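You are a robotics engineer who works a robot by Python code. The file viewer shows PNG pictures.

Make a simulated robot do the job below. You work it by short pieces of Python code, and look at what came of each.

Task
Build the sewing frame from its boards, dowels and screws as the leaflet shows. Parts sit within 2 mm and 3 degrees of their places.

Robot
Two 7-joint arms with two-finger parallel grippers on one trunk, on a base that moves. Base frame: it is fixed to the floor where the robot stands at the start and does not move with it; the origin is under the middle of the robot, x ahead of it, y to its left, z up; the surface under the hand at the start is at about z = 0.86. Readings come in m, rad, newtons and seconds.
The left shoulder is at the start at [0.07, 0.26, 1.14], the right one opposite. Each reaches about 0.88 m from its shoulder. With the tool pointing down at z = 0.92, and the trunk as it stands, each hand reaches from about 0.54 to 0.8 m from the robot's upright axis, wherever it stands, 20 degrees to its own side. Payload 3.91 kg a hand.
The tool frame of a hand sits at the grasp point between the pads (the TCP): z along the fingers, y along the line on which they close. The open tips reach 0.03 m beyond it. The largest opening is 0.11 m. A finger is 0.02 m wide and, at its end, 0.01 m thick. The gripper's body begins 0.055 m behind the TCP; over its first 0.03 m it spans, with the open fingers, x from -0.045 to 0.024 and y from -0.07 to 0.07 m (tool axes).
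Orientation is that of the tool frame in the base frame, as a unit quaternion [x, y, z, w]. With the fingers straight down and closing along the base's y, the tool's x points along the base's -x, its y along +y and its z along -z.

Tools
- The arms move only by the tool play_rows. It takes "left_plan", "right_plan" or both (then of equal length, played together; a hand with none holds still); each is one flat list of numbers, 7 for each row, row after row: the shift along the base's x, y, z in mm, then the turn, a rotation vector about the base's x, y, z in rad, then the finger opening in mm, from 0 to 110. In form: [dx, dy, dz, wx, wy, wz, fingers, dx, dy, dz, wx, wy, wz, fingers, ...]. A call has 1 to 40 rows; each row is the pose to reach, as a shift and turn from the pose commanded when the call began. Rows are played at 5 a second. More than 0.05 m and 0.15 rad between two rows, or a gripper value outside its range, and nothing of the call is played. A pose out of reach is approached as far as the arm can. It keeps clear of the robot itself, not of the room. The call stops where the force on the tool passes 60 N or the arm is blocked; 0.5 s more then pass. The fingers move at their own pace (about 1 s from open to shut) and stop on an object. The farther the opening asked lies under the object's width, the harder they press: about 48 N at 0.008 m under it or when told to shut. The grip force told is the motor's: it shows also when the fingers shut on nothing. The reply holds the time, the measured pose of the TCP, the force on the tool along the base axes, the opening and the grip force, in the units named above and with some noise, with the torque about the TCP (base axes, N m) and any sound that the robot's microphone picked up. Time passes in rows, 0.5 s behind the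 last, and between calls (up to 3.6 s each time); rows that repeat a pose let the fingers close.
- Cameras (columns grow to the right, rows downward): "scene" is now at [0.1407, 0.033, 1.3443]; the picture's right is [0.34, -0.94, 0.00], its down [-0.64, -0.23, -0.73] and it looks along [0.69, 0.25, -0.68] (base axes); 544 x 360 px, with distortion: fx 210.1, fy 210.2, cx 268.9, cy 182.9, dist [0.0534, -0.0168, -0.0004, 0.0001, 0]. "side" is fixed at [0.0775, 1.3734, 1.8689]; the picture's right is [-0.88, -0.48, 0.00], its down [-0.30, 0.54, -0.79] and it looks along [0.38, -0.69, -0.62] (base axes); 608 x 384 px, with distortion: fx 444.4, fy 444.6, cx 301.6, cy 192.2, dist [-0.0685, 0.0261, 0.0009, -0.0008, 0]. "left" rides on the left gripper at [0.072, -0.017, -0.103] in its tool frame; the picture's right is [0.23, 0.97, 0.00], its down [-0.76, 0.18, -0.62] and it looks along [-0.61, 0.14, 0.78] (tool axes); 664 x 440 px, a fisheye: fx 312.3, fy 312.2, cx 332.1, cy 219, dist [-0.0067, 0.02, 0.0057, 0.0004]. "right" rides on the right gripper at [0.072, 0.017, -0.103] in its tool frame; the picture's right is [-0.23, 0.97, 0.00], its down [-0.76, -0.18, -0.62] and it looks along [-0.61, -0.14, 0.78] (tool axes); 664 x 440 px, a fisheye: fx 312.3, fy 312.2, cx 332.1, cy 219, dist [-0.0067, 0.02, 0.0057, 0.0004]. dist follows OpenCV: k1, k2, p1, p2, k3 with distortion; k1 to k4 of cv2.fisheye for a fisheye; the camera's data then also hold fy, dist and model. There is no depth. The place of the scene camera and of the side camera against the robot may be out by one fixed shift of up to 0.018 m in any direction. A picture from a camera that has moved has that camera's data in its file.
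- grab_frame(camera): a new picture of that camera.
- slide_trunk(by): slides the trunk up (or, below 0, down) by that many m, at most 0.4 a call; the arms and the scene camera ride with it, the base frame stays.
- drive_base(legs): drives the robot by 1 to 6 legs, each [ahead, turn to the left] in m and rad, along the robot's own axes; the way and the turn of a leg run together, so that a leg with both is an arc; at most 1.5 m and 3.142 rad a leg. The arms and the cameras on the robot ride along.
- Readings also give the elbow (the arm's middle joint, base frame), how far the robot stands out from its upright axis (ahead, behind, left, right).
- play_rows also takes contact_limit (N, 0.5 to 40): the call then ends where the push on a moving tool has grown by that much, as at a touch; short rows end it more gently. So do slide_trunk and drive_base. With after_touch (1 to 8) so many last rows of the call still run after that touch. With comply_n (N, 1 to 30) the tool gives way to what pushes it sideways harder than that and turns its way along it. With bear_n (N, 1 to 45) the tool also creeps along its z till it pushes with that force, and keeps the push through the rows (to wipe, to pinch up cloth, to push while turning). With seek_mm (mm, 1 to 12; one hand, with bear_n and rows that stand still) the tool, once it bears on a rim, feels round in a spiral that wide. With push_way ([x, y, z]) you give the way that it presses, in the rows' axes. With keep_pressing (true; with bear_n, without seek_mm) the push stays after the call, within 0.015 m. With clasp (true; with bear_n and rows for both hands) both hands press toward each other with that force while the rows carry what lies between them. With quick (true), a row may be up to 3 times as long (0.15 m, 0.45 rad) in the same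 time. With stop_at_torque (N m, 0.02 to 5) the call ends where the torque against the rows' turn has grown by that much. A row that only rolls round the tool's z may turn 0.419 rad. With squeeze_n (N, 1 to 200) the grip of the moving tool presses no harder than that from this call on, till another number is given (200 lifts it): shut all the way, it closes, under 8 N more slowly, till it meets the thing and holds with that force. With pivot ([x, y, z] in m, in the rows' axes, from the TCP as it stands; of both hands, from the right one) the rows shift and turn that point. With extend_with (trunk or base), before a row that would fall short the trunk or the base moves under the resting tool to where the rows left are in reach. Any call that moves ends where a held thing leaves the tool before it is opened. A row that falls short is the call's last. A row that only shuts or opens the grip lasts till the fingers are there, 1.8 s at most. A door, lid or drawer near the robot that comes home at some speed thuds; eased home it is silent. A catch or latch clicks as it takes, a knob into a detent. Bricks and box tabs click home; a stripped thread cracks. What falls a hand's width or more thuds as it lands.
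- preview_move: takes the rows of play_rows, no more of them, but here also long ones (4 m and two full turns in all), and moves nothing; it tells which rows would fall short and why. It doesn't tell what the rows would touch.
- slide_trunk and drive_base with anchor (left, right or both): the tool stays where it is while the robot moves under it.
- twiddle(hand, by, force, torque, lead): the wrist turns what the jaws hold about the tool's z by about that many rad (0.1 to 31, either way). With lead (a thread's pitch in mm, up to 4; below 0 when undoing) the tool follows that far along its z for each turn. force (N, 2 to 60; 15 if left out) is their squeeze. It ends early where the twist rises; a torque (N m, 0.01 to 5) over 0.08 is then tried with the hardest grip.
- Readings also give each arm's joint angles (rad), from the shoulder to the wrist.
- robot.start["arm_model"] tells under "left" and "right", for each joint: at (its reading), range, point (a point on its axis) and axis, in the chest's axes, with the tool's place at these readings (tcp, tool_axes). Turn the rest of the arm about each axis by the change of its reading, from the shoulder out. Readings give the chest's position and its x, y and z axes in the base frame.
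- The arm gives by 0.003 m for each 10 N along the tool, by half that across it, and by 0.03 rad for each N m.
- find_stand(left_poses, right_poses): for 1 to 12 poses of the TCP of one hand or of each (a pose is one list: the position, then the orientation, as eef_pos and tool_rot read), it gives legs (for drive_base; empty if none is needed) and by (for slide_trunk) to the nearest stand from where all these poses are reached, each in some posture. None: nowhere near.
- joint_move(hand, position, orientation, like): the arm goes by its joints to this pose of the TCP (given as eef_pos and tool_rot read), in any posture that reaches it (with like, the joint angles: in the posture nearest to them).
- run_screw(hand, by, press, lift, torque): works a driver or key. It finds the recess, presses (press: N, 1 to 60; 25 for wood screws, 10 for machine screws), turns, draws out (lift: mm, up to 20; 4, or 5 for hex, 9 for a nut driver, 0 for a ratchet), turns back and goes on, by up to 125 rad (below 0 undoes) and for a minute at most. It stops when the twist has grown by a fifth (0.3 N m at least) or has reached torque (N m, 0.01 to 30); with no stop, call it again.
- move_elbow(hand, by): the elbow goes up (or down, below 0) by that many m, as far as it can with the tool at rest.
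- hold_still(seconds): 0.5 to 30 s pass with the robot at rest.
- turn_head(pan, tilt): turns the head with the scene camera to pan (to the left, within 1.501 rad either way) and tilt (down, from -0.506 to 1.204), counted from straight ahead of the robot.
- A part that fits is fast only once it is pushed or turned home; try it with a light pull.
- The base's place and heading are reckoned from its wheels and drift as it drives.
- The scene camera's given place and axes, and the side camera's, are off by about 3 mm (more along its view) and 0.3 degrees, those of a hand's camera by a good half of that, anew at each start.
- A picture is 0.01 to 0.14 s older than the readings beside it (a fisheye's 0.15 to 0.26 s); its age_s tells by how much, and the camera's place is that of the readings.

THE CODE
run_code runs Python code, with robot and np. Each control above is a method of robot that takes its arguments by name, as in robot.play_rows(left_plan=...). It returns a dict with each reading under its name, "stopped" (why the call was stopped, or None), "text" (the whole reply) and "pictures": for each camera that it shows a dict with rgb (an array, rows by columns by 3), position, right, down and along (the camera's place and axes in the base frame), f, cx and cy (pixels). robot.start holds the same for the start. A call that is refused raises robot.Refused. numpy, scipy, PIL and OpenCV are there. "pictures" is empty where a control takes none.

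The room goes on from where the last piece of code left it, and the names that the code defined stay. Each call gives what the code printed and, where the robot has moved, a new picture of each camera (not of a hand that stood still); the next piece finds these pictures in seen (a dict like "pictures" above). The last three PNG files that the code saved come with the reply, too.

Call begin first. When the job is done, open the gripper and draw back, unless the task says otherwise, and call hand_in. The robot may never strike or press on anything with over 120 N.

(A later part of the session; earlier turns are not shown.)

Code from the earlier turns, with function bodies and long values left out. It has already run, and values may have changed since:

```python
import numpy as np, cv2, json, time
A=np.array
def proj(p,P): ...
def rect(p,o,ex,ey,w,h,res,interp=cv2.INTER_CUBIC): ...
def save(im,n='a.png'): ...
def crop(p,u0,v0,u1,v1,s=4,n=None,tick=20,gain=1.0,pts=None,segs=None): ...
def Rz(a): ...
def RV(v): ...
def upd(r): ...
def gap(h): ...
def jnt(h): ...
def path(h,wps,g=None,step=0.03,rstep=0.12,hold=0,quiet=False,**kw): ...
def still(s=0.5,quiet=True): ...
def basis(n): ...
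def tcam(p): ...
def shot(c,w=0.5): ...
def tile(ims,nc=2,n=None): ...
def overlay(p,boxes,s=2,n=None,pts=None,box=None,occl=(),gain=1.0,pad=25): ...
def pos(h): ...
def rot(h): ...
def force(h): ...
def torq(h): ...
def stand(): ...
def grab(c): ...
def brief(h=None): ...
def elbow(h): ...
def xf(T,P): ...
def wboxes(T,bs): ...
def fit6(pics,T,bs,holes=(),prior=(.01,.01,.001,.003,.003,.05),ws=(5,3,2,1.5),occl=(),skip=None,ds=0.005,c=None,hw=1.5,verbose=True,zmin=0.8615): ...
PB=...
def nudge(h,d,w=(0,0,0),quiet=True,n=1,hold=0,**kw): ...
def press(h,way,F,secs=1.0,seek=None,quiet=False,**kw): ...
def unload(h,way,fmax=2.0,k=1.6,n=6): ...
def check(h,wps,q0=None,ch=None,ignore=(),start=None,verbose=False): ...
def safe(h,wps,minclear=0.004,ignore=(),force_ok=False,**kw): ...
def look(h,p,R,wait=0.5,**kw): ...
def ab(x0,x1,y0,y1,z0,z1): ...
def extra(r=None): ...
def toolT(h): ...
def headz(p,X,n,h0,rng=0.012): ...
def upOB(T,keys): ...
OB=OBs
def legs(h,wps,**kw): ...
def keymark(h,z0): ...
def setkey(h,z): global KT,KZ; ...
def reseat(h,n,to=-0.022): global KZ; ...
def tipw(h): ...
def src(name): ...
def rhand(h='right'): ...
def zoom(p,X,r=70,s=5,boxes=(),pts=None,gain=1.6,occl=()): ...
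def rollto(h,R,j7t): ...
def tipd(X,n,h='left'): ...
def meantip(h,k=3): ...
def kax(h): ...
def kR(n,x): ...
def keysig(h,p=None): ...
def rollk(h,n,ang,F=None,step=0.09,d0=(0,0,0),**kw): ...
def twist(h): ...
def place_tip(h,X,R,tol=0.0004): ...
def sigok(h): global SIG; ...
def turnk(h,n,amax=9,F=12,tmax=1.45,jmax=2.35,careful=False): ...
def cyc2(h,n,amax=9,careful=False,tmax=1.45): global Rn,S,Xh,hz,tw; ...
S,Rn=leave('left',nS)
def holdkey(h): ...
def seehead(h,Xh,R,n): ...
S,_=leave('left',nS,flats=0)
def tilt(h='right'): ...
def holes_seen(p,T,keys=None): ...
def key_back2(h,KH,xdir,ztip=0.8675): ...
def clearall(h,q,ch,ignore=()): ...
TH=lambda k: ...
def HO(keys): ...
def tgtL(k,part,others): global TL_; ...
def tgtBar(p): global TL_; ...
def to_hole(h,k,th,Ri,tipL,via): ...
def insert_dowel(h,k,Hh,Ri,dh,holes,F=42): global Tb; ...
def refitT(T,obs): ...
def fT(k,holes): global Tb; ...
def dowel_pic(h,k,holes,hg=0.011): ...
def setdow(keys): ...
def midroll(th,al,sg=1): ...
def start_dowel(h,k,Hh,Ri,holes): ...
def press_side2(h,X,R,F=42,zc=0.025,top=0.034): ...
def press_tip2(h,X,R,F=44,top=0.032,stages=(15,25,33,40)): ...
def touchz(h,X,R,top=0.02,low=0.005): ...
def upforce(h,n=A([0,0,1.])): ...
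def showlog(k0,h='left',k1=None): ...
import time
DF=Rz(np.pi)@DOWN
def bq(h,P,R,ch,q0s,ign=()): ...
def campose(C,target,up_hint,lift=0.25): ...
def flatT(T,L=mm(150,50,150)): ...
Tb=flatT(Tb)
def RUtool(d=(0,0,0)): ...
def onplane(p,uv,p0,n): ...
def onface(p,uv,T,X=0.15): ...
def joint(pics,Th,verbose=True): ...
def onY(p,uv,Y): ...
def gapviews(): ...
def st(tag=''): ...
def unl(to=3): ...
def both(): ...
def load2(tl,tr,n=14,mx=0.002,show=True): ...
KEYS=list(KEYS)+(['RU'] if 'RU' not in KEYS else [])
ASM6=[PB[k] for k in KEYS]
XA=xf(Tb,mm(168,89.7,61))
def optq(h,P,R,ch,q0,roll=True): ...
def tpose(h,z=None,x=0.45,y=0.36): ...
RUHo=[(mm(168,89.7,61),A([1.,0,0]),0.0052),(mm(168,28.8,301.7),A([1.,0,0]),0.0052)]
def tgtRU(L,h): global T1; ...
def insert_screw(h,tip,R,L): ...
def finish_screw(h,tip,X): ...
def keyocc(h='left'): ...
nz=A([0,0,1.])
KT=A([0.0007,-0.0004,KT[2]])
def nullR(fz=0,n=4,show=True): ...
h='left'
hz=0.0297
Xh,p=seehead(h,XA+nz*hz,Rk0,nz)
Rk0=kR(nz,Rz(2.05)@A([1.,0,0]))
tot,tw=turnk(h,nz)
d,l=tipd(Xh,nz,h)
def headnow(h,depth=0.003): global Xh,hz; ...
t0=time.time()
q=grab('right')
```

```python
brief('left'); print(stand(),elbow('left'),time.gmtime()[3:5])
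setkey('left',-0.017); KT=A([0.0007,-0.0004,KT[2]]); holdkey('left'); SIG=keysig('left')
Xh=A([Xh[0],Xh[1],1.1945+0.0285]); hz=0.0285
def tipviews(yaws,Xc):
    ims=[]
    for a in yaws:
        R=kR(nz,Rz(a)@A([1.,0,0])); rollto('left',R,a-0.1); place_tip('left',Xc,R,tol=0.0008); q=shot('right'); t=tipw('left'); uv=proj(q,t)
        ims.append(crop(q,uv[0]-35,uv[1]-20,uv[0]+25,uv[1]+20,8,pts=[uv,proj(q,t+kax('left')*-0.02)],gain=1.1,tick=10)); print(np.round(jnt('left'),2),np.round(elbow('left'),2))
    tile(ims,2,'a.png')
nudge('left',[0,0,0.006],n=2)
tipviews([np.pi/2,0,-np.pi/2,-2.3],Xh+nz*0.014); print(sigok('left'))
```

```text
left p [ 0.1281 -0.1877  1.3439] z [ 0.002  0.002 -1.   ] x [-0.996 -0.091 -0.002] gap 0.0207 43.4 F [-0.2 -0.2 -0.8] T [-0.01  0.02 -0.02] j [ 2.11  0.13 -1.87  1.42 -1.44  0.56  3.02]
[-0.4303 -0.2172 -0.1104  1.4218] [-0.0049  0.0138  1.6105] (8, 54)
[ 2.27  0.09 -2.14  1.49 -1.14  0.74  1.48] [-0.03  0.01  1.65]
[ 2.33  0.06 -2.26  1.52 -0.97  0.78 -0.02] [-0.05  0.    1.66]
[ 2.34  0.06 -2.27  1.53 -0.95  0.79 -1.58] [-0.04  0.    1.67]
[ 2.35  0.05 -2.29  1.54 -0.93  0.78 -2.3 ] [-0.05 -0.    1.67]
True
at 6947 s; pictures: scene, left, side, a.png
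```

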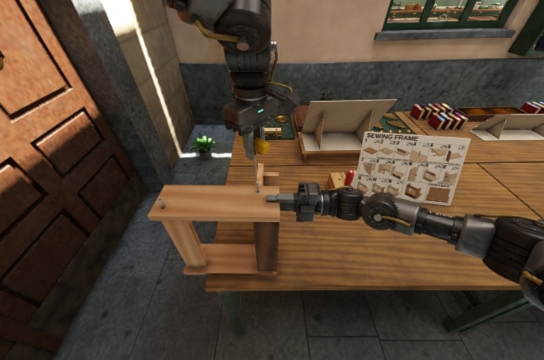

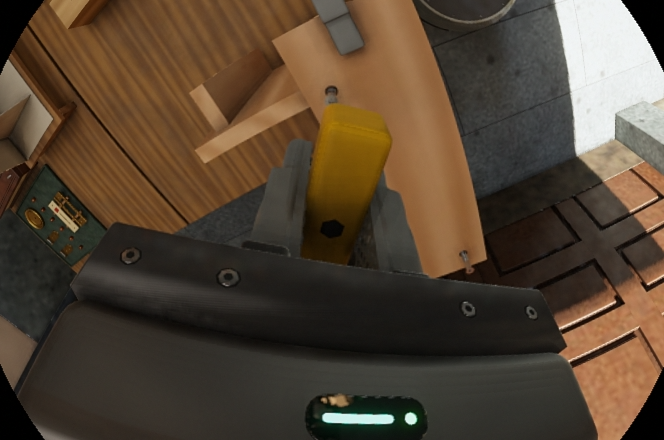

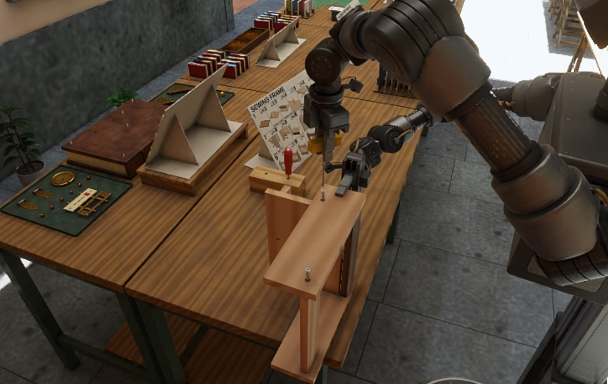

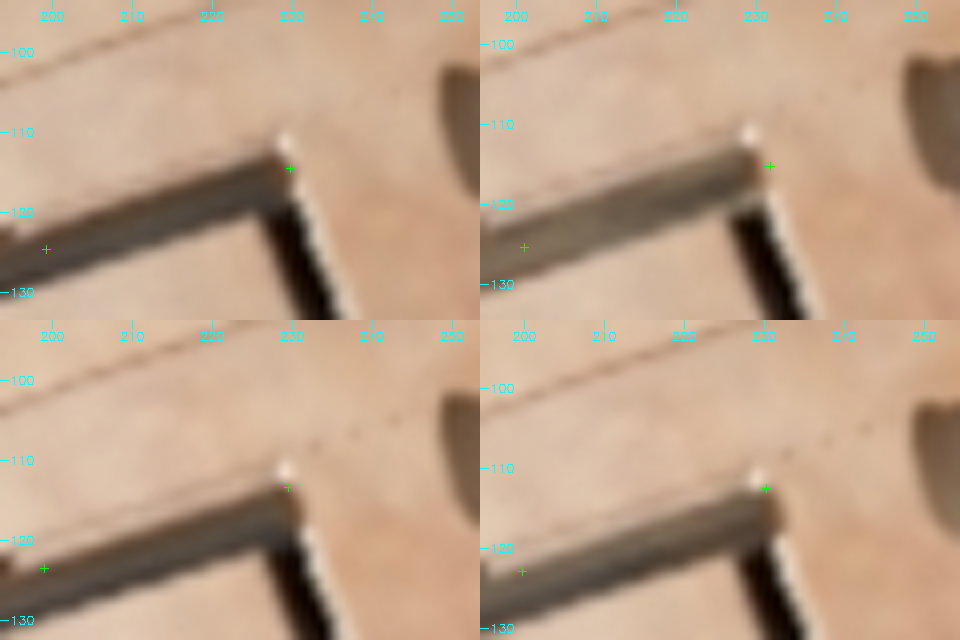

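```python
ZF=1.1945; SD=0.0029
def keyfix(h):
    """accept a slide of the key along the tool's z"""
    global SIG,KT
    s=keysig(h)
    if np.abs(s[:2]-SIG[:2]).max()<0.9: return True
    z=keymark(h,KZ+(SIG[1]-s[1])*0.00055); dz=z-KZ; dv=SIG[2]-s[2]; print('  key slid %.1f mm, end moved %.0f px'%(dz*1000,dv))
    if abs(dz)>0.006 or z>-0.008 or abs(dv-dz*780)>2.5: return False
    xy=KT[:2].copy(); setkey(h,z); KT=A([xy[0],xy[1],KT[2]]); holdkey(h); SIG=keysig(h); return True
def enter2(h,n,Xh,R,aligned=False,F=5):
    e1,e2=basis(n); offs=[np.zeros(3)]+[0.0012*(np.cos(a)*e1+np.sin(a)*e2) for a in np.arange(0,6.2,np.pi/2)]
    for o in offs:
        place_tip(h,Xh+o+n*0.004,R,tol=0.0005)
        nudge(h,-n*0.0095,n=10,contact_limit=2.5); d0=(meantip(h,1)-Xh)@n
        if d0<-0.0050: print('  missed the head',d0); nudge(h,n*0.012,n=3); return False
        press(h,-n,F,secs=0.6,quiet=True); out=[]; tot=0
        for i in range(5):
            rollk(h,n,0.25,F); tot+=0.25; t=twist(h); d,l=tipd(Xh,n,h); out.append((round(float(t),2),round(float(d)*1000,1)))
            if d<-0.0056: print('  slid off',out); nudge(h,n*0.014,n=4); return False
            if t>max(0.13,0.4*TWL) and d<-0.0012 or (TWL<0.25 and d<-0.0024):
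                press(h,-n,10,secs=0.6,quiet=True); d,l=tipd(Xh,n,h); print('  in',np.round(o*1000,1),'touch %.1f'%(d0*1000),out,'depth %.1f'%(d*1000),np.round(l*1000,1)); return True
        print('  no',np.round(o*1000,1),'touch %.1f'%(d0*1000),out)
        unload(h,-n,1.5); nudge(h,n*0.006,n=2); rollk(h,n,-tot,step=0.12)
        if not keyfix(h): return False
    return False
def turn2(h,n,F=12,tmax=1.45,jmin=-2.3,careful=False):
    tot=0; out=[]; tw=twist(h); low=0
    while jnt(h)[6]>jmin+0.05:
        st_=min((0.25 if careful else 0.9) if tw<1.12 else 0.12 if tw<1.25 else 0.06,jnt(h)[6]-jmin)
        f=A(force(h)); fl=f-n*(f@n)
        r=rollk(h,n,st_,F,0.08 if not careful else 0.06,d0=np.clip(fl*0.0003,-0.0008,0.0008) if np.linalg.norm(fl)>1.1 else (0,0,0)); tot+=st_; tw=twist(h)
        if tw>1.1: tw=(tw+twist(h))/2
        f=A(force(h)); out.append((round(float(tot),2),round(float(tw),2),round(float(np.hypot(*f[:2])),1)))
        if r['stopped'] or 'crack' in r['text']: print(r['stopped']); extra(); break
        if tw>tmax or gap(h)>0.0235 or (TWL>0.3 and tw<0.4*TWL): break
    print('  turn',out,'j7 %.2f'%jnt(h)[6]); return tot,tw
def leave2(h,n):
    for i in range(5):
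        t=twist(h)
        if t<0.12: break
        rollk(h,n,-max(0.02,t*0.035))
    unload(h,-n,2.5); f=A(force(h)); fl=f-n*(f@n)
    if np.linalg.norm(fl)>1.1: nudge(h,np.clip(fl*0.0003,-0.001,0.001))
    S=meantip(h); R0=rot(h); nudge(h,n*0.005,n=5); nudge(h,n*0.009,n=3)
    flats=int(np.floor((2.15-jnt(h)[6])/(np.pi/3))); R1=kR(n,R0[:,0])
    if flats<1: return S,R1
    a=flats*np.pi/3; k=int(np.ceil(a/0.35)); Rs_=[RV(n*a*i/k)@R1 for i in range(1,k+1)]
    path(h,[(S+n*0.014-R@KT,R) for R in Rs_],rstep=0.12,quiet=True); return S,Rs_[-1]
def stroke2(h,n,R,see=True,**kw):
    global Xh,hz,TWL,tw
    if not keyfix(h): return False
    if see: Xh,p=seehead(h,Xh,R,n)
    if not enter2(h,n,Xh,R): return False
    tot,tw=turn2(h,n,**kw); t=meantip(h,2); h0=hz; hz=t[2]+SD-ZF; Xh=A([Xh[0],Xh[1],ZF+hz]); ok=jnt(h)[6]<-2.2 and tw>0.4*TWL-0.08
    print('  head %.1f (advance %.1f) twist %.2f'%(hz*1000,(h0-hz)*1000,tw),'R',np.round(force('right'),1),np.round(torq('right')[2],2))
    if ok: TWL=tw
    return ok
def cyc3(h,n,**kw):
    global S,Rn
    S,Rn=leave2(h,n); return stroke2(h,n,Rn,**kw)
TWL=0.1; hz=0.0290; Xh[2]=ZF+hz
Rk0=kR(nz,Rz(2.05)@A([1.,0,0])); rollto(h,Rk0,1.9); t0=time.time()
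print(stroke2(h,nz,Rk0),time.time()-t0)
q=grab('right'); save(zoom(q,Xh,r=35,s=8,pts=[Xh,tipw(h)]),'b.png')
```

```text
head [-1.6 -0.4  0. ] score 1.96
  no [0. 0. 0.] touch -1.4 [(0.01, -1.4), (0.0, -1.4), (0.02, -0.9), (0.01, 0.3), (0.03, 0.3)]
  no [1.2 0.  0. ] touch -0.7 [(0.01, -0.7), (-0.01, -0.7), (0.03, -1.6), (0.0, -1.6), (0.0, -0.1)]
  no [0.  1.2 0. ] touch -1.4 [(-0.01, -1.4), (0.0, -1.4), (0.01, -0.9), (0.01, 0.5), (0.04, 0.2)]
  no [-1.2  0.   0. ] touch 0.2 [(-0.0, 0.1), (0.03, 0.1), (-0.02, 0.3), (0.0, 0.3), (0.0, 0.3)]
  in [-0.  -1.2 -0. ] touch -0.9 [(-0.01, -0.9), (-0.06, -1.2), (-0.02, -3.2)] depth -3.2 [ 0.8 -1.8  0. ]
  turn [(0.9, 0.15, 0.3), (1.8, 0.21, 0.2), (2.7, 0.21, 1.0), (3.6, 0.2, 1.4), (3.83, 0.23, 1.5)] j7 -2.30
  head 27.6 (advance 1.4) twist 0.23 R [1.3 0.8 0.1] 0.24
True 780.9544382095337
at 7091 s; pictures: scene, left, side, b.png
```

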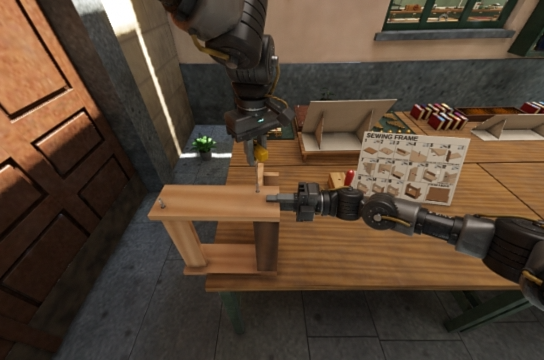

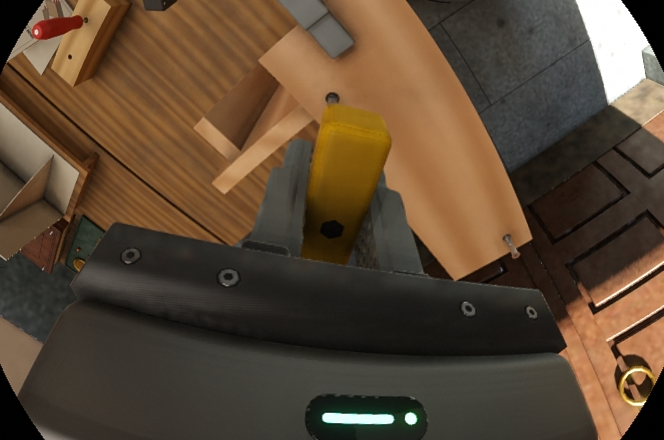

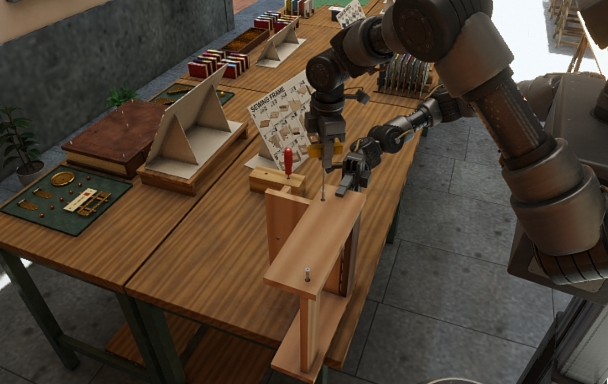

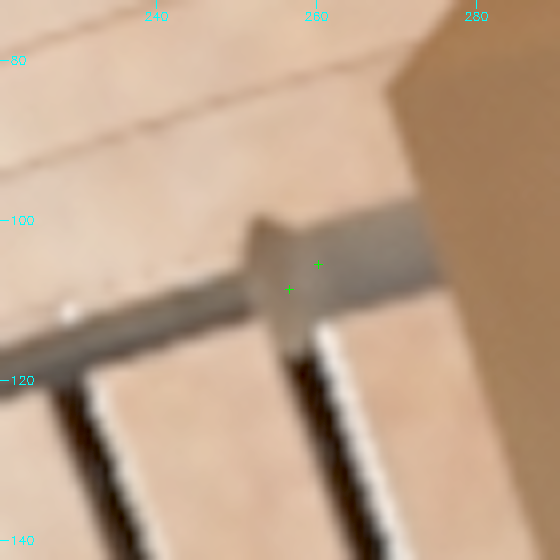

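```python
t0=time.time()
S,Rn=leave2(h,nz); print(np.round(S,4),np.round(Xh,4),keyfix(h),np.round(jnt(h),2))
XS_=A([(S[0]+Xh[0]+0.0006)/2,(S[1]+Xh[1]-0.0015)/2,0])
def runs(h,by,R,press_=15,torque=1.5):
    global hz
    place_tip(h,A([XS_[0],XS_[1],ZF+hz+0.005]),R,tol=0.0006)
    r=upd(robot.run_screw(hand=h,by=float(by),press=press_,lift=5,torque=torque)); t=float(r.get('turned',0)); hz-=t*0.000477
    print('turned %.1f head est %.1f'%(t,hz*1000),'tip',np.round((tipw(h)-A([XS_[0],XS_[1],ZF]))*1000,1),r['stopped'],np.round(force(h),1),np.round(torq(h),2),np.round(jnt(h),2)); extra(); return r
r=runs(h,20,Rn); print(time.time()-t0, keysig(h),SIG)
q=grab('right'); save(zoom(q,A([XS_[0],XS_[1],ZF+hz]),r=35,s=8,pts=[A([XS_[0],XS_[1],ZF+hz]),tipw(h)]),'b.png')
```

```text
[ 0.1252 -0.1888  1.2192] [ 0.1244 -0.1876  1.2221] True [ 2.22  0.1  -2.07  1.47 -1.23  0.69  1.54]
turned 17.0 head est 19.5 tip [ 0.2 -0.4 20.9] None [ 0.8 -0.4 -0.9] [-0.02 -0.04 -0.01] [ 2.44 -0.05 -2.57  1.61 -0.48  0.83 -2.21]
  >> turned: 17.0
446.2469947338104 [331.3253 229.7627 108.    ] [331.5844 228.6015 107.    ]
at 7176 s; pictures: scene, left, side, b.png
```

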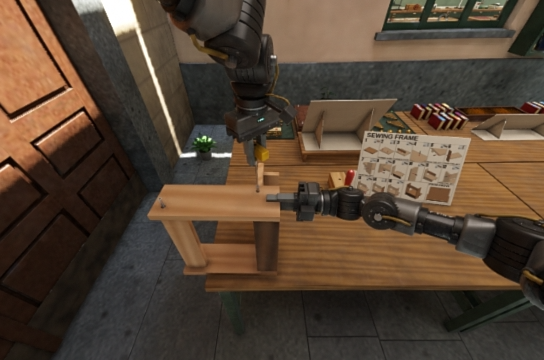

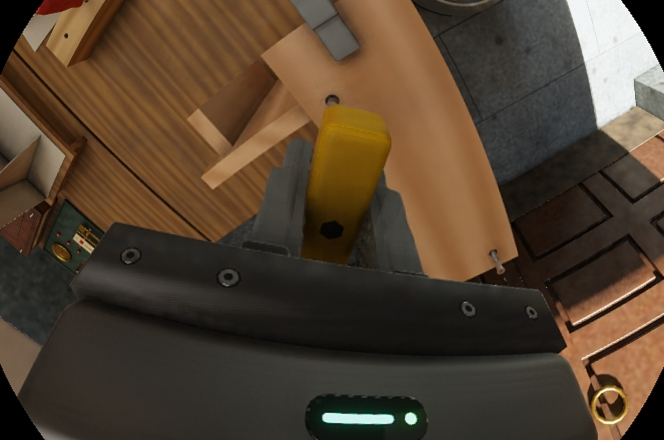

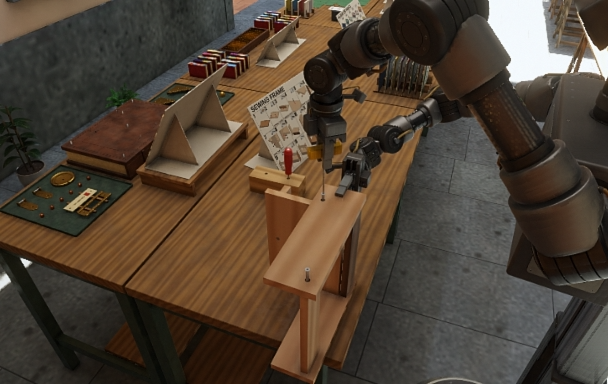

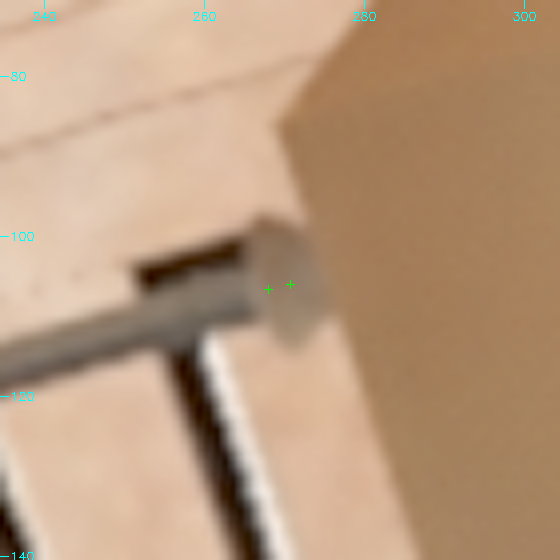

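```python
t0=time.time()
def again(h,by,yaw=0.0,**kw):
    nudge(h,[0,0,0.007],n=4)
    R=kR(nz,rot(h)[:,0]); flats=int(np.floor((1.7-jnt(h)[6])/(np.pi/3))); 
    if flats>0:
        a=flats*np.pi/3; k=int(np.ceil(a/0.35)); Rs_=[RV(nz*a*i/k)@R for i in range(1,k+1)]; T_=A([XS_[0],XS_[1],ZF+hz+0.010])
        path(h,[(T_-R_@KT,R_) for R_ in Rs_],rstep=0.13,quiet=True); R=Rs_[-1]
    assert keyfix(h); return runs(h,by,R,**kw)
r=again(h,20); print(time.time()-t0, keysig(h),SIG, np.round(force('right'),1),np.round(torq('right'),2))
```

```text
mark [331.4 229.7] -> z -17.6 y -0.1 gap 0.0207
  key slid -0.6 mm, end moved -2 px
turned 16.1 head est 11.8 tip [ 1.5  0.4 14.9] None [-0.5  0.1 -1. ] [ 0.02 -0.01 -0.02] [ 2.43 -0.05 -2.57  1.62 -0.48  0.81 -2.32]
  >> turned: 16.092
373.6777460575104 [331.2198 229.9376 108.    ] [331.3391 229.7024 109.    ] [-0.4  0.4  0.1] [-0.08 -0.07  0.07]
at 7247 s; pictures: scene, left, side
```

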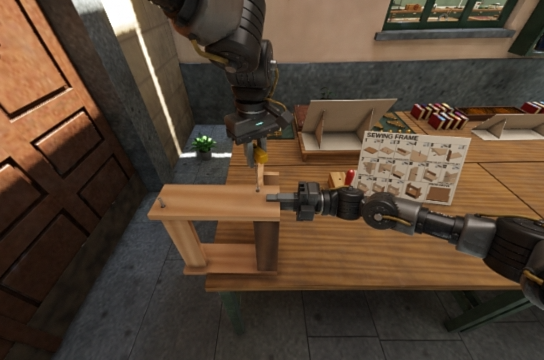

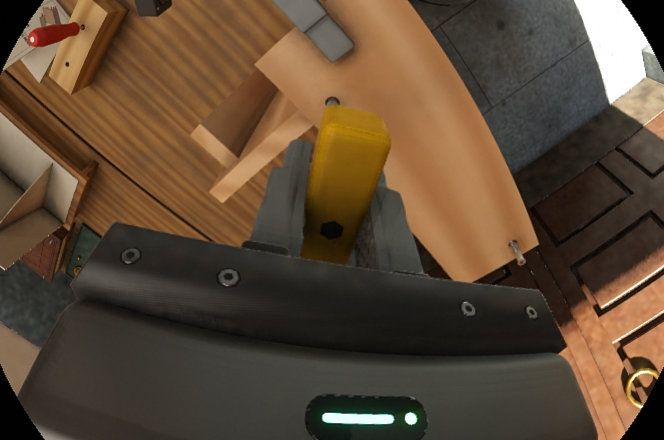

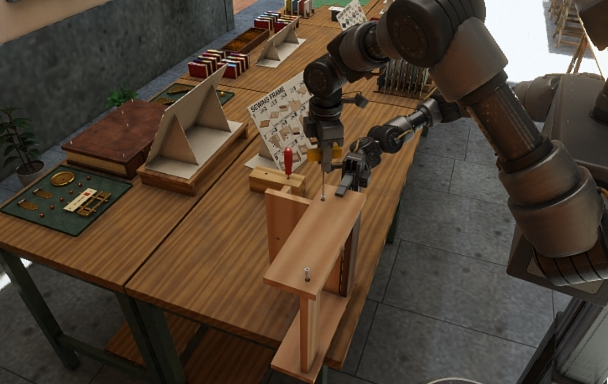

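```python
t0=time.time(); hz=0.0126; XS_=XS_+A([0.0005,0,0])
nudge('right',[0,0,-0.005],n=5); still(0.5); print(np.round(force('right'),1))
r=again(h,17.5); print(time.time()-t0, keysig(h),SIG, np.round(force('right'),1),np.round(torq('right'),2),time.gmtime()[3:5])
```

```text
[-0.4 -0.   9.6]
turned 11.7 head est 7.0 tip [-0.4  0.1 10.8] None [ 0.7 -0.3 -0.8] [0.   0.02 0.03] [ 2.42 -0.06 -2.57  1.62 -0.49  0.8  -2.31]
  >> turned: 11.694
325.2973108291626 [331.1631 230.225  109.    ] [331.3391 229.7024 109.    ] [0.2 0.4 9. ] [-0.06  0.17 -0.17] (9, 33)
at 7312 s; pictures: scene, left, side
```

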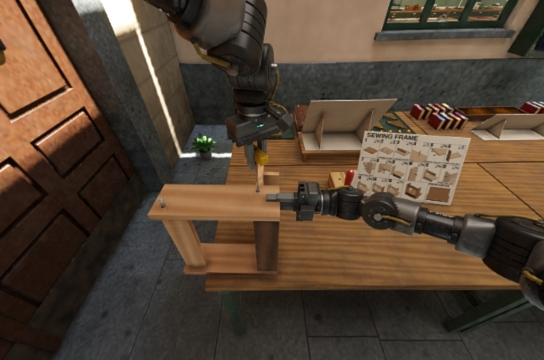

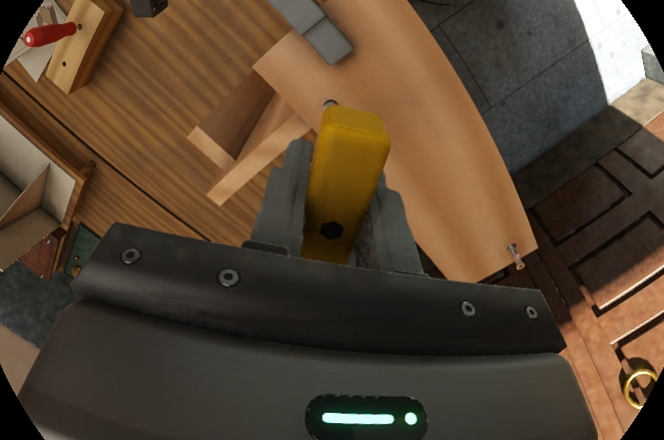

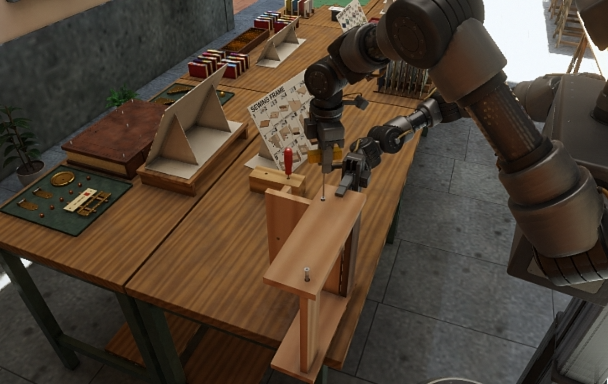

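```python
t0=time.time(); hz=0.0080; XS_=XS_-A([0.0004,0,0])
r=again(h,22,torque=1.6); print(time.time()-t0, keysig(h),SIG, np.round(force('right'),1),np.round(torq('right'),2),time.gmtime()[3:5])
```

```text
turned 12.5 head est 2.0 tip [-0.6 -0.7 -2. ] the grip bears no more twist [-1.8 -0.1  1.5] [0.04 0.08 0.  ] [ 2.18  0.11 -2.12  1.54 -1.11  0.63  0.75]
  >> turned: 12.514
307.3901264667511 [331.5548 229.805  108.    ] [331.3391 229.7024 109.    ] [ 0.6 -0.5  7.3] [-0.16  0.13 -0.01] (9, 39)
at 7380 s; pictures: scene, left, side
```

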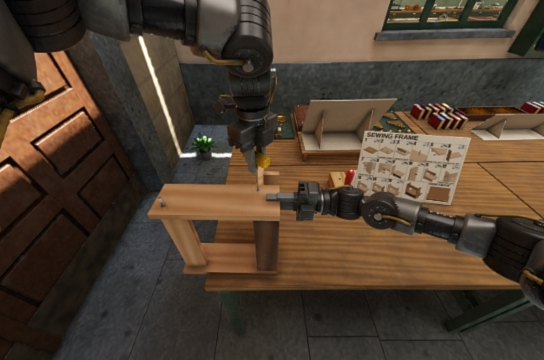

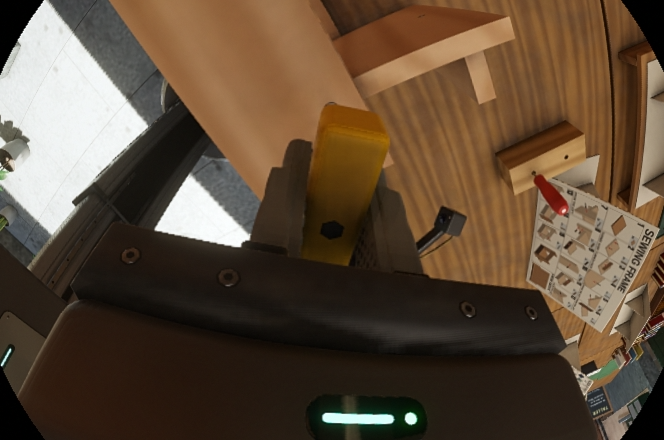

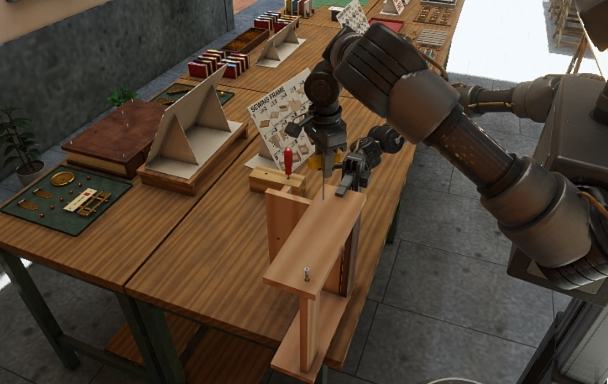

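```python
t0=time.time(); brief('left')
def turn3(h,n,tmax=1.62,F=12,jmin=-2.3,big=0.2):
    tot=0; tw=twist(h)
    while jnt(h)[6]>jmin+0.04:
        st_=big if tw<1.15 else 0.10 if tw<1.3 else 0.05
        f=A(force(h)); fl=f-n*(f@n)
        r=rollk(h,n,st_,F,0.05,d0=np.clip(fl*0.0003,-0.0008,0.0008) if np.linalg.norm(fl)>1.2 else (0,0,0)); tot+=st_; tw=twist(h)
        if tw>1.2: tw=(tw+twist(h))/2
        print('  %.2f tw %.2f gap %.1f tip %.1f'%(tot,tw,gap(h)*1000,(tipw(h)[2]-ZF)*1000),np.round(force(h),1),'R',np.round(force('right'),1),round(torq('right')[2],2))
        if r['stopped'] or 'crack' in r['text']: print(r['stopped']); extra(); break
        if tw>tmax or (tw<0.2 and tot>0.5) or gap(h)>0.0232: break
    return tot,tw
press(h,-nz,12,secs=0.8,quiet=True)
tot,tw=turn3(h,nz); print(np.round(jnt(h),2),time.time()-t0)
```

```text
left p [ 0.1249 -0.1887  1.3052] z [-0.005 -0.015 -1.   ] x [ 0.695  0.718 -0.014] gap 0.0214 44.5 F [-1.8 -0.1  1.5] T [0.04 0.08 0.  ] j [ 2.18  0.11 -2.12  1.54 -1.11  0.63  0.75]
STOPPED: the grip bears no more twist
  0.20 tw 1.39 gap 21.3 tip -2.3 [-1.2  0.1 12.5] R [ 1.6 -0.3  7.7] -0.33
  0.25 tw 1.52 gap 21.3 tip -2.7 [-0.8 -0.5 10. ] R [0.1 0.1 7.4] -0.22
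  0.30 tw 1.61 gap 21.3 tip -3.0 [-0.7 -0.3  9.6] R [-1.1  0.4  7.6] -0.53
  0.35 tw 1.56 gap 21.7 tip -3.9 [-0.3 -0.4  8.9] R [-1.8  0.4  7.4] -0.49
  0.40 tw 1.97 gap 21.8 tip -4.3 [ 0.2 -0.1 10.7] R [-2.2  0.6  7.3] -0.61
[ 2.2   0.11 -2.15  1.56 -1.06  0.63  0.44] 59.804696798324585
at 7392 s; pictures: scene, left, side
```

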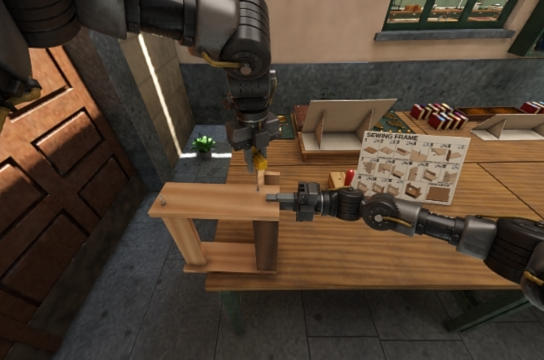

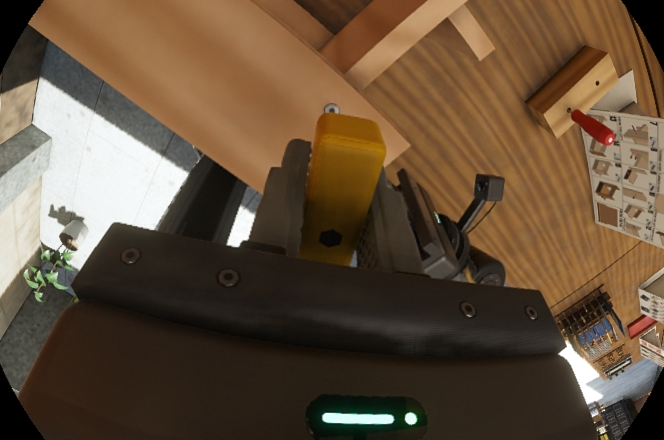

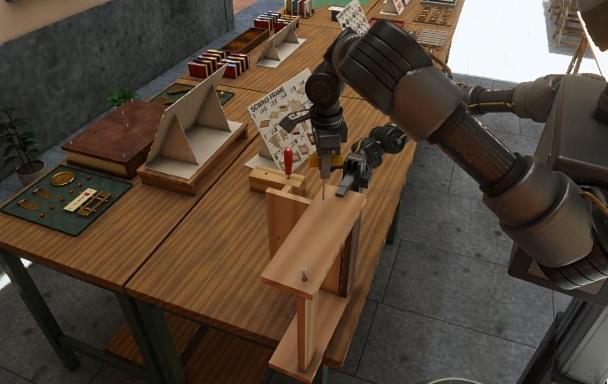

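```python
for i in range(5):
    t=twist(h); print(round(t,2),np.round(force(h),1))
    if t<0.12: break
    rollk(h,nz,-max(0.02,t*0.035))
unload(h,-nz,2.5); still(0.5); print(np.round(force(h),1))
S=meantip(h); nudge(h,nz*0.005,n=5); nudge(h,nz*0.02,n=5); print(keysig(h),SIG,gap(h))
p=shot(h); z=keymark(h,-0.021)
R=Rz(-0.3)@DF; rollto(h,R,-0.4)
pv=look(h,A([XS_[0]-0.055,XS_[1]+0.06,pos(h)[2]]),R,ignore=('screw',))
T1=fit6([pv],Tb,[PB['RU'],PB['base']],(),c=XA,prior=(.006,.006,.001,.003,.003,.05),occl=keyocc()+rhand('right'),ws=(8,5,3,2,1.5)); Xo=xf(T1,RUHo[0][0])
print('headz',headz(pv,Xo,nz,0.001,0.005))
ps=grab('scene')
tile([zoom(pv,Xo,r=16,s=16,pts=[Xo,Xo+nz*0.005]),crop(ps,235,165,285,215,10,gain=1.3)],2,'a.png'); save(overlay(pv,wboxes(T1,ASM6),2,box=(0,0,664,300)),'b.png')
```

```text
1.99 [-0.1 -0.1 10.3]
0.55 [ 0.6 -0.   9.3]
0.61 [-0.6  0.1 10.1]
0.33 [ 0.5  0.5 10. ]
0.02 [-0.1  0.8  9.9]
[ 2.1  0.1 -0.5]
[329.6255 239.0829 117.    ] [331.3391 229.7024 109.    ] 0.0209
mark [329.6 239. ] -> z -22.6 y -0.7 gap 0.0209
fit n [112] med 0.08 in 1.00 d [0.6 0.3 0.8] [ 0.02  0.02 -1.24]
headz (np.float64(0.0025999999999999886), np.float32(74.05002))
at 7409 s; pictures: scene, left, side, a.png, b.png
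```

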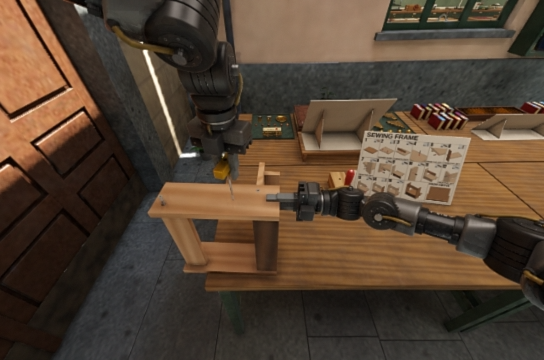

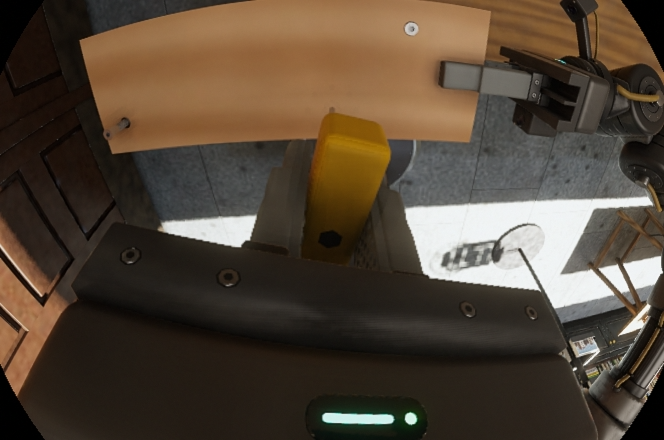

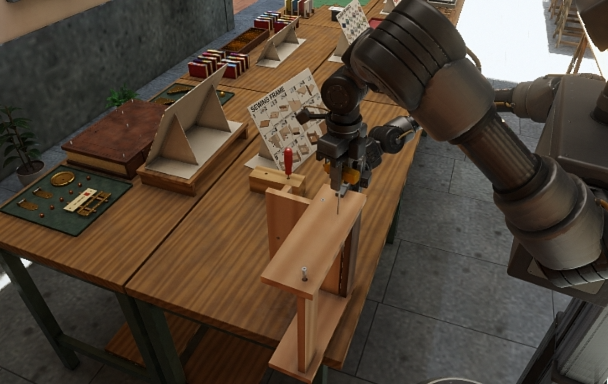

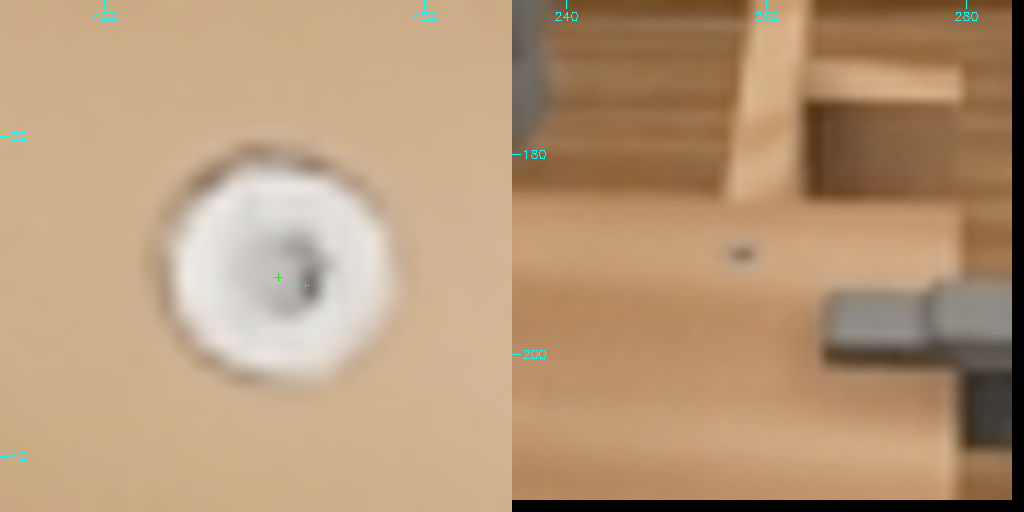

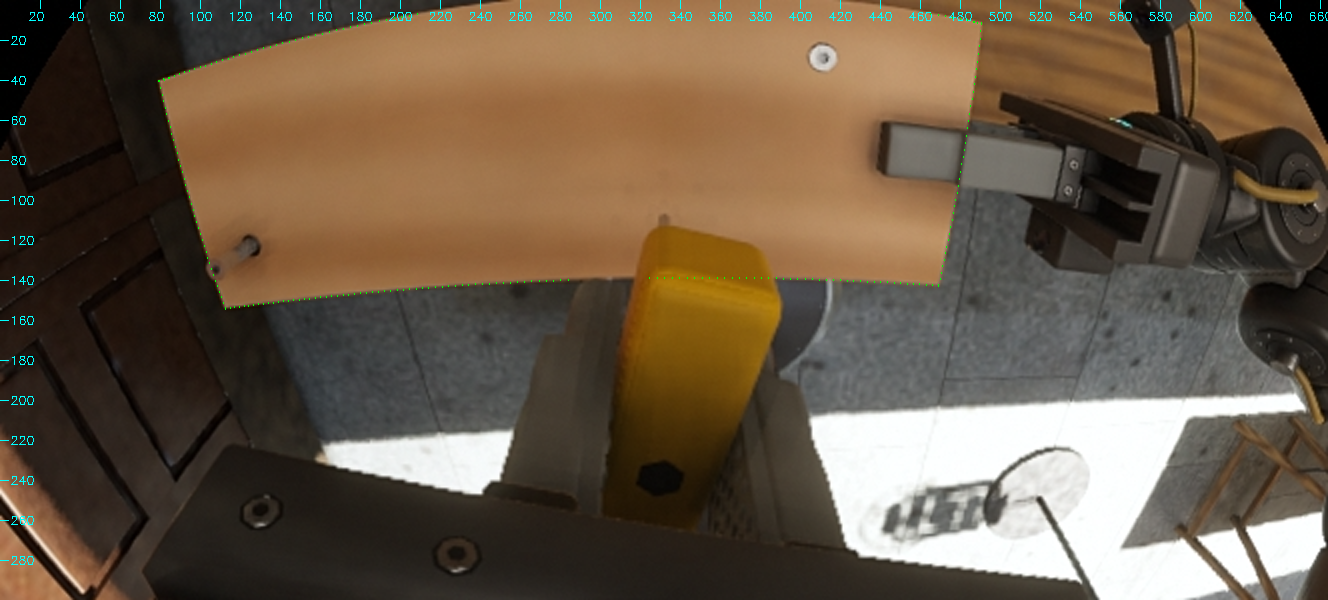

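```python
Tb=flatT(T1); upOB(Tb,KEYS); XA=xf(Tb,RUHo[0][0]); XB_=xf(Tb,RUHo[1][0]); print(Tb,XA,XB_)
OB['screw']=[ab(XB_[0]-0.006,XB_[0]+0.006,XB_[1]-0.006,XB_[1]+0.006,1.194,1.225)]
setkey(h,-0.0226); holdkey(h)
def keyside(show=True):
    R=Rz(0.2)@DF; P=A([XA[0]-0.004,XA[1]-0.01,ZF+0.035+0.108]); safe('left',[(P,R)],quiet=True); still(0.5); q=shot('right'); T=toolT('left')
    im=rect(q,xf(T,A([-0.045,0,-0.035])),T[1][:,0],T[1][:,2],0.09,0.16,0.0002); im=np.ascontiguousarray(im)
    ov=im.copy()
    for x in range(-40,41,10): c=int((x+45)/0.2); cv2.line(ov,(c,0),(c,800),(0,255,255) if x else (255,0,0),1); cv2.putText(im,str(x),(c+2,12),0,0.4,(255,255,255),1)
    for z in range(-30,125,10): c=int((z+35)/0.2); cv2.line(ov,(0,c),(450,c),(0,255,255),1); cv2.putText(im,str(z),(2,c-2),0,0.4,(255,255,255),1)
    return cv2.addWeighted(im,0.7,ov,0.3,0),q,T
im,q,T_=keyside(); save(im,'a.png'); pl=grab('left'); save(crop(pl,280,90,410,270,5,gain=1.3),'b.png')
```

```text
(array([ 0.0322, -0.2443,  1.0268]), array([[ 0.    ,  0.9983,  0.0583],
       [ 0.    , -0.0583,  0.9983],
       [ 1.    ,  0.    , -0.    ]])) [ 0.1253 -0.1886  1.1948] [0.0785 0.0552 1.1948]
at 7411 s; pictures: scene, left, side, a.png, b.png
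```

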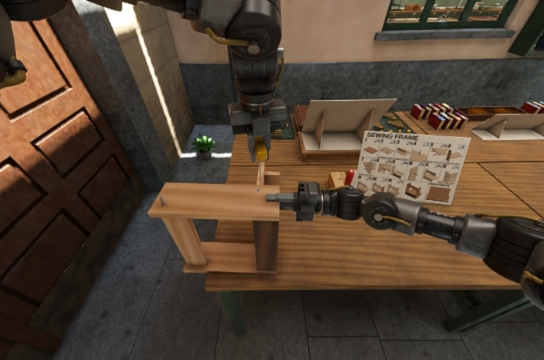

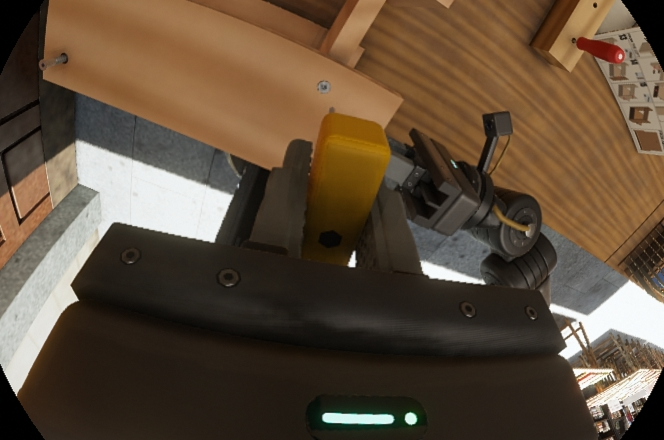

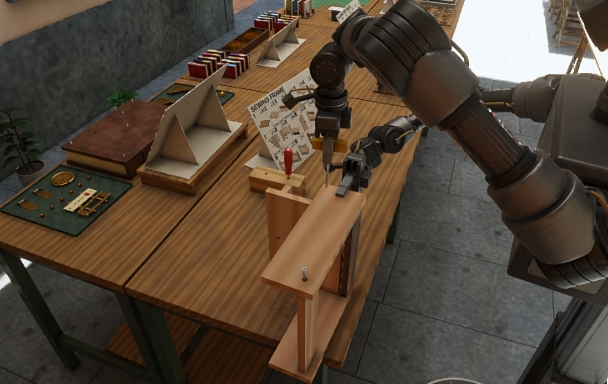

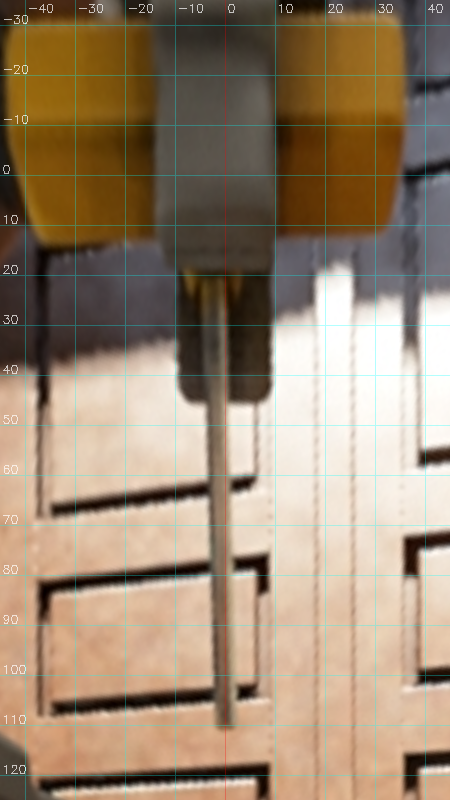

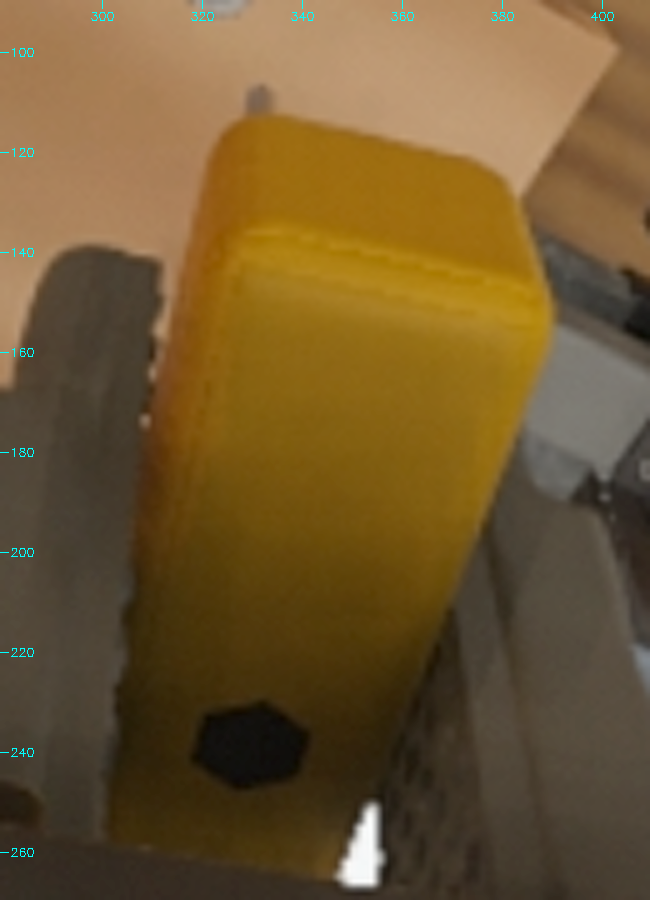

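```python
t0=time.time(); KT=A([0.001,-0.0004,0.111]); holdkey(h); SIG=keysig(h); print(SIG,proj(tcam(pl),KT))
nullR(fz=22,n=5)
hz=0.0294; Rk0=kR(nz,Rz(0.0)@A([1.,0,0]))
W=[(pos(h)+A([0,0,0.025]),Rk0),(XB_+nz*(hz+0.025)-Rk0@KT,Rk0)]; print(check(h,W)); legs(h,W)
Xh1,p1=seehead(h,XB_+nz*hz,Rk0,nz)
Rk1=kR(nz,Rz(1.7)@A([1.,0,0])); nudge(h,[0,0,0.006],n=2); rollto(h,Rk1,1.5)
Xh2,p2=seehead(h,XB_+nz*hz,Rk1,nz); print(np.round(jnt(h),2),elbow(h),sigok(h))
pz=shot(h)
tile([zoom(p1,Xh1,r=18,s=10,pts=[Xh1]),zoom(p2,Xh2,r=18,s=10,pts=[Xh2]),zoom(pz,Xh2,r=18,s=10,pts=[Xh2,tipw(h)])],3,'a.png'); print(Xh1,Xh2,time.time()-t0)
```

```text
[329.6279 239.0032 117.    ] [331.0514 108.7568]
  R [-2.8 -0.2  8.7] [-0.2   0.08 -0.18]
  R [-2.1 -0.8 15.4] [-0.19  0.19 -0.1 ]
  R [-0.  -0.8 19.5] [-0.3   0.32 -0.05]
  R [ 0.   0.5 21.2] [-0.17  0.3  -0.01]
{'clear': 0.024, 'part': 'held', 'what': 'screw', 'err': 0.0, 'elbow': 1.658, 'q': array([ 2.56,  0.6 , -2.44,  1.93, -1.11,  0.66, -0.33]), 'tight': []}
  head [ 1.2 -0.8  0. ] score 1.77
  head [ 1.8 -1.4  0. ] score 2.07
[ 2.42  0.68 -2.25  1.92 -1.28  0.57  1.34] [-0.0927  0.226   1.6363] True
[0.0797 0.0544 1.2242] [0.0803 0.0538 1.2242] 105.75919580459595
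at 7431 s; pictures: scene, left, side, a.png
```

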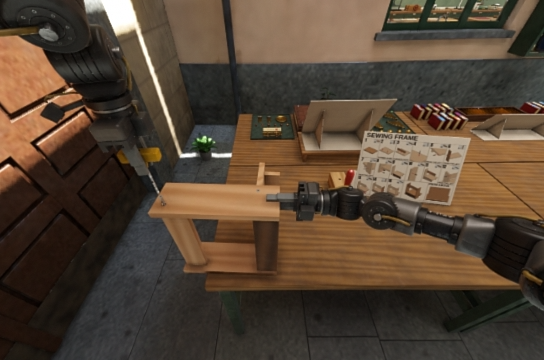

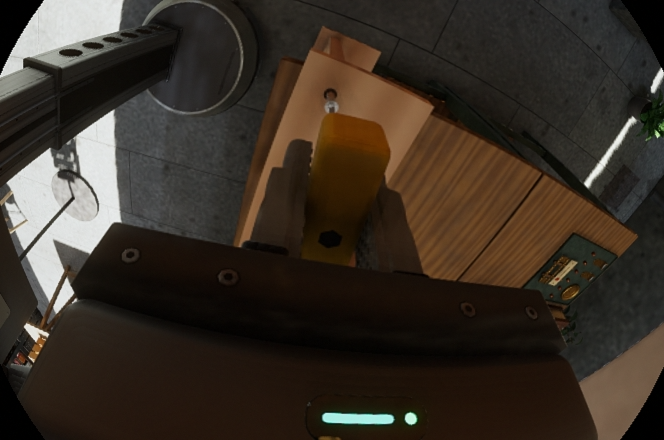

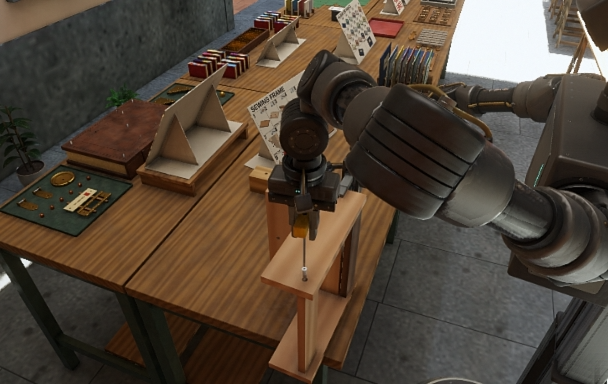

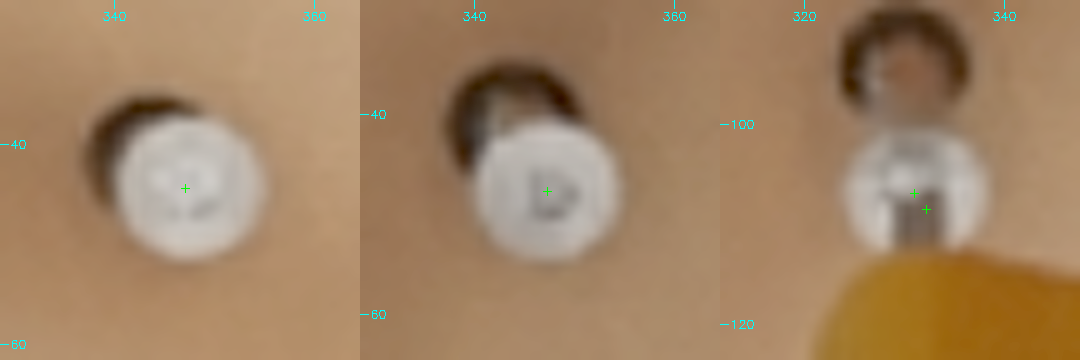

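```python
t0=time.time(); XS_=A([0.0799,0.0541,0]); hz=0.0294
r=runs(h,20,Rk1); print(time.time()-t0, keysig(h),SIG, np.round(force('right'),1),np.round(torq('right'),2),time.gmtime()[3:5])
pz=grab(h); ps=grab('scene'); tile([zoom(pz,tipw(h),r=22,s=10,pts=[tipw(h)]),crop(ps,140,170,190,220,9,gain=1.3)],2,'a.png');
```

```text
turned 16.5 head est 21.5 tip [-0.3  1.5 25.1] None [-0.8  0.2 -0.4] [ 0.03 -0.   -0.01] [ 2.45  0.65 -2.33  1.95 -1.2   0.56 -2.22]
  >> turned: 16.493
262.4644033908844 [329.6141 238.9866 117.    ] [329.6279 239.0032 117.    ] [ 2.   0.  20.5] [-0.19  0.25  0.  ] (9, 50)
at 7500 s; pictures: scene, left, side, a.png
```

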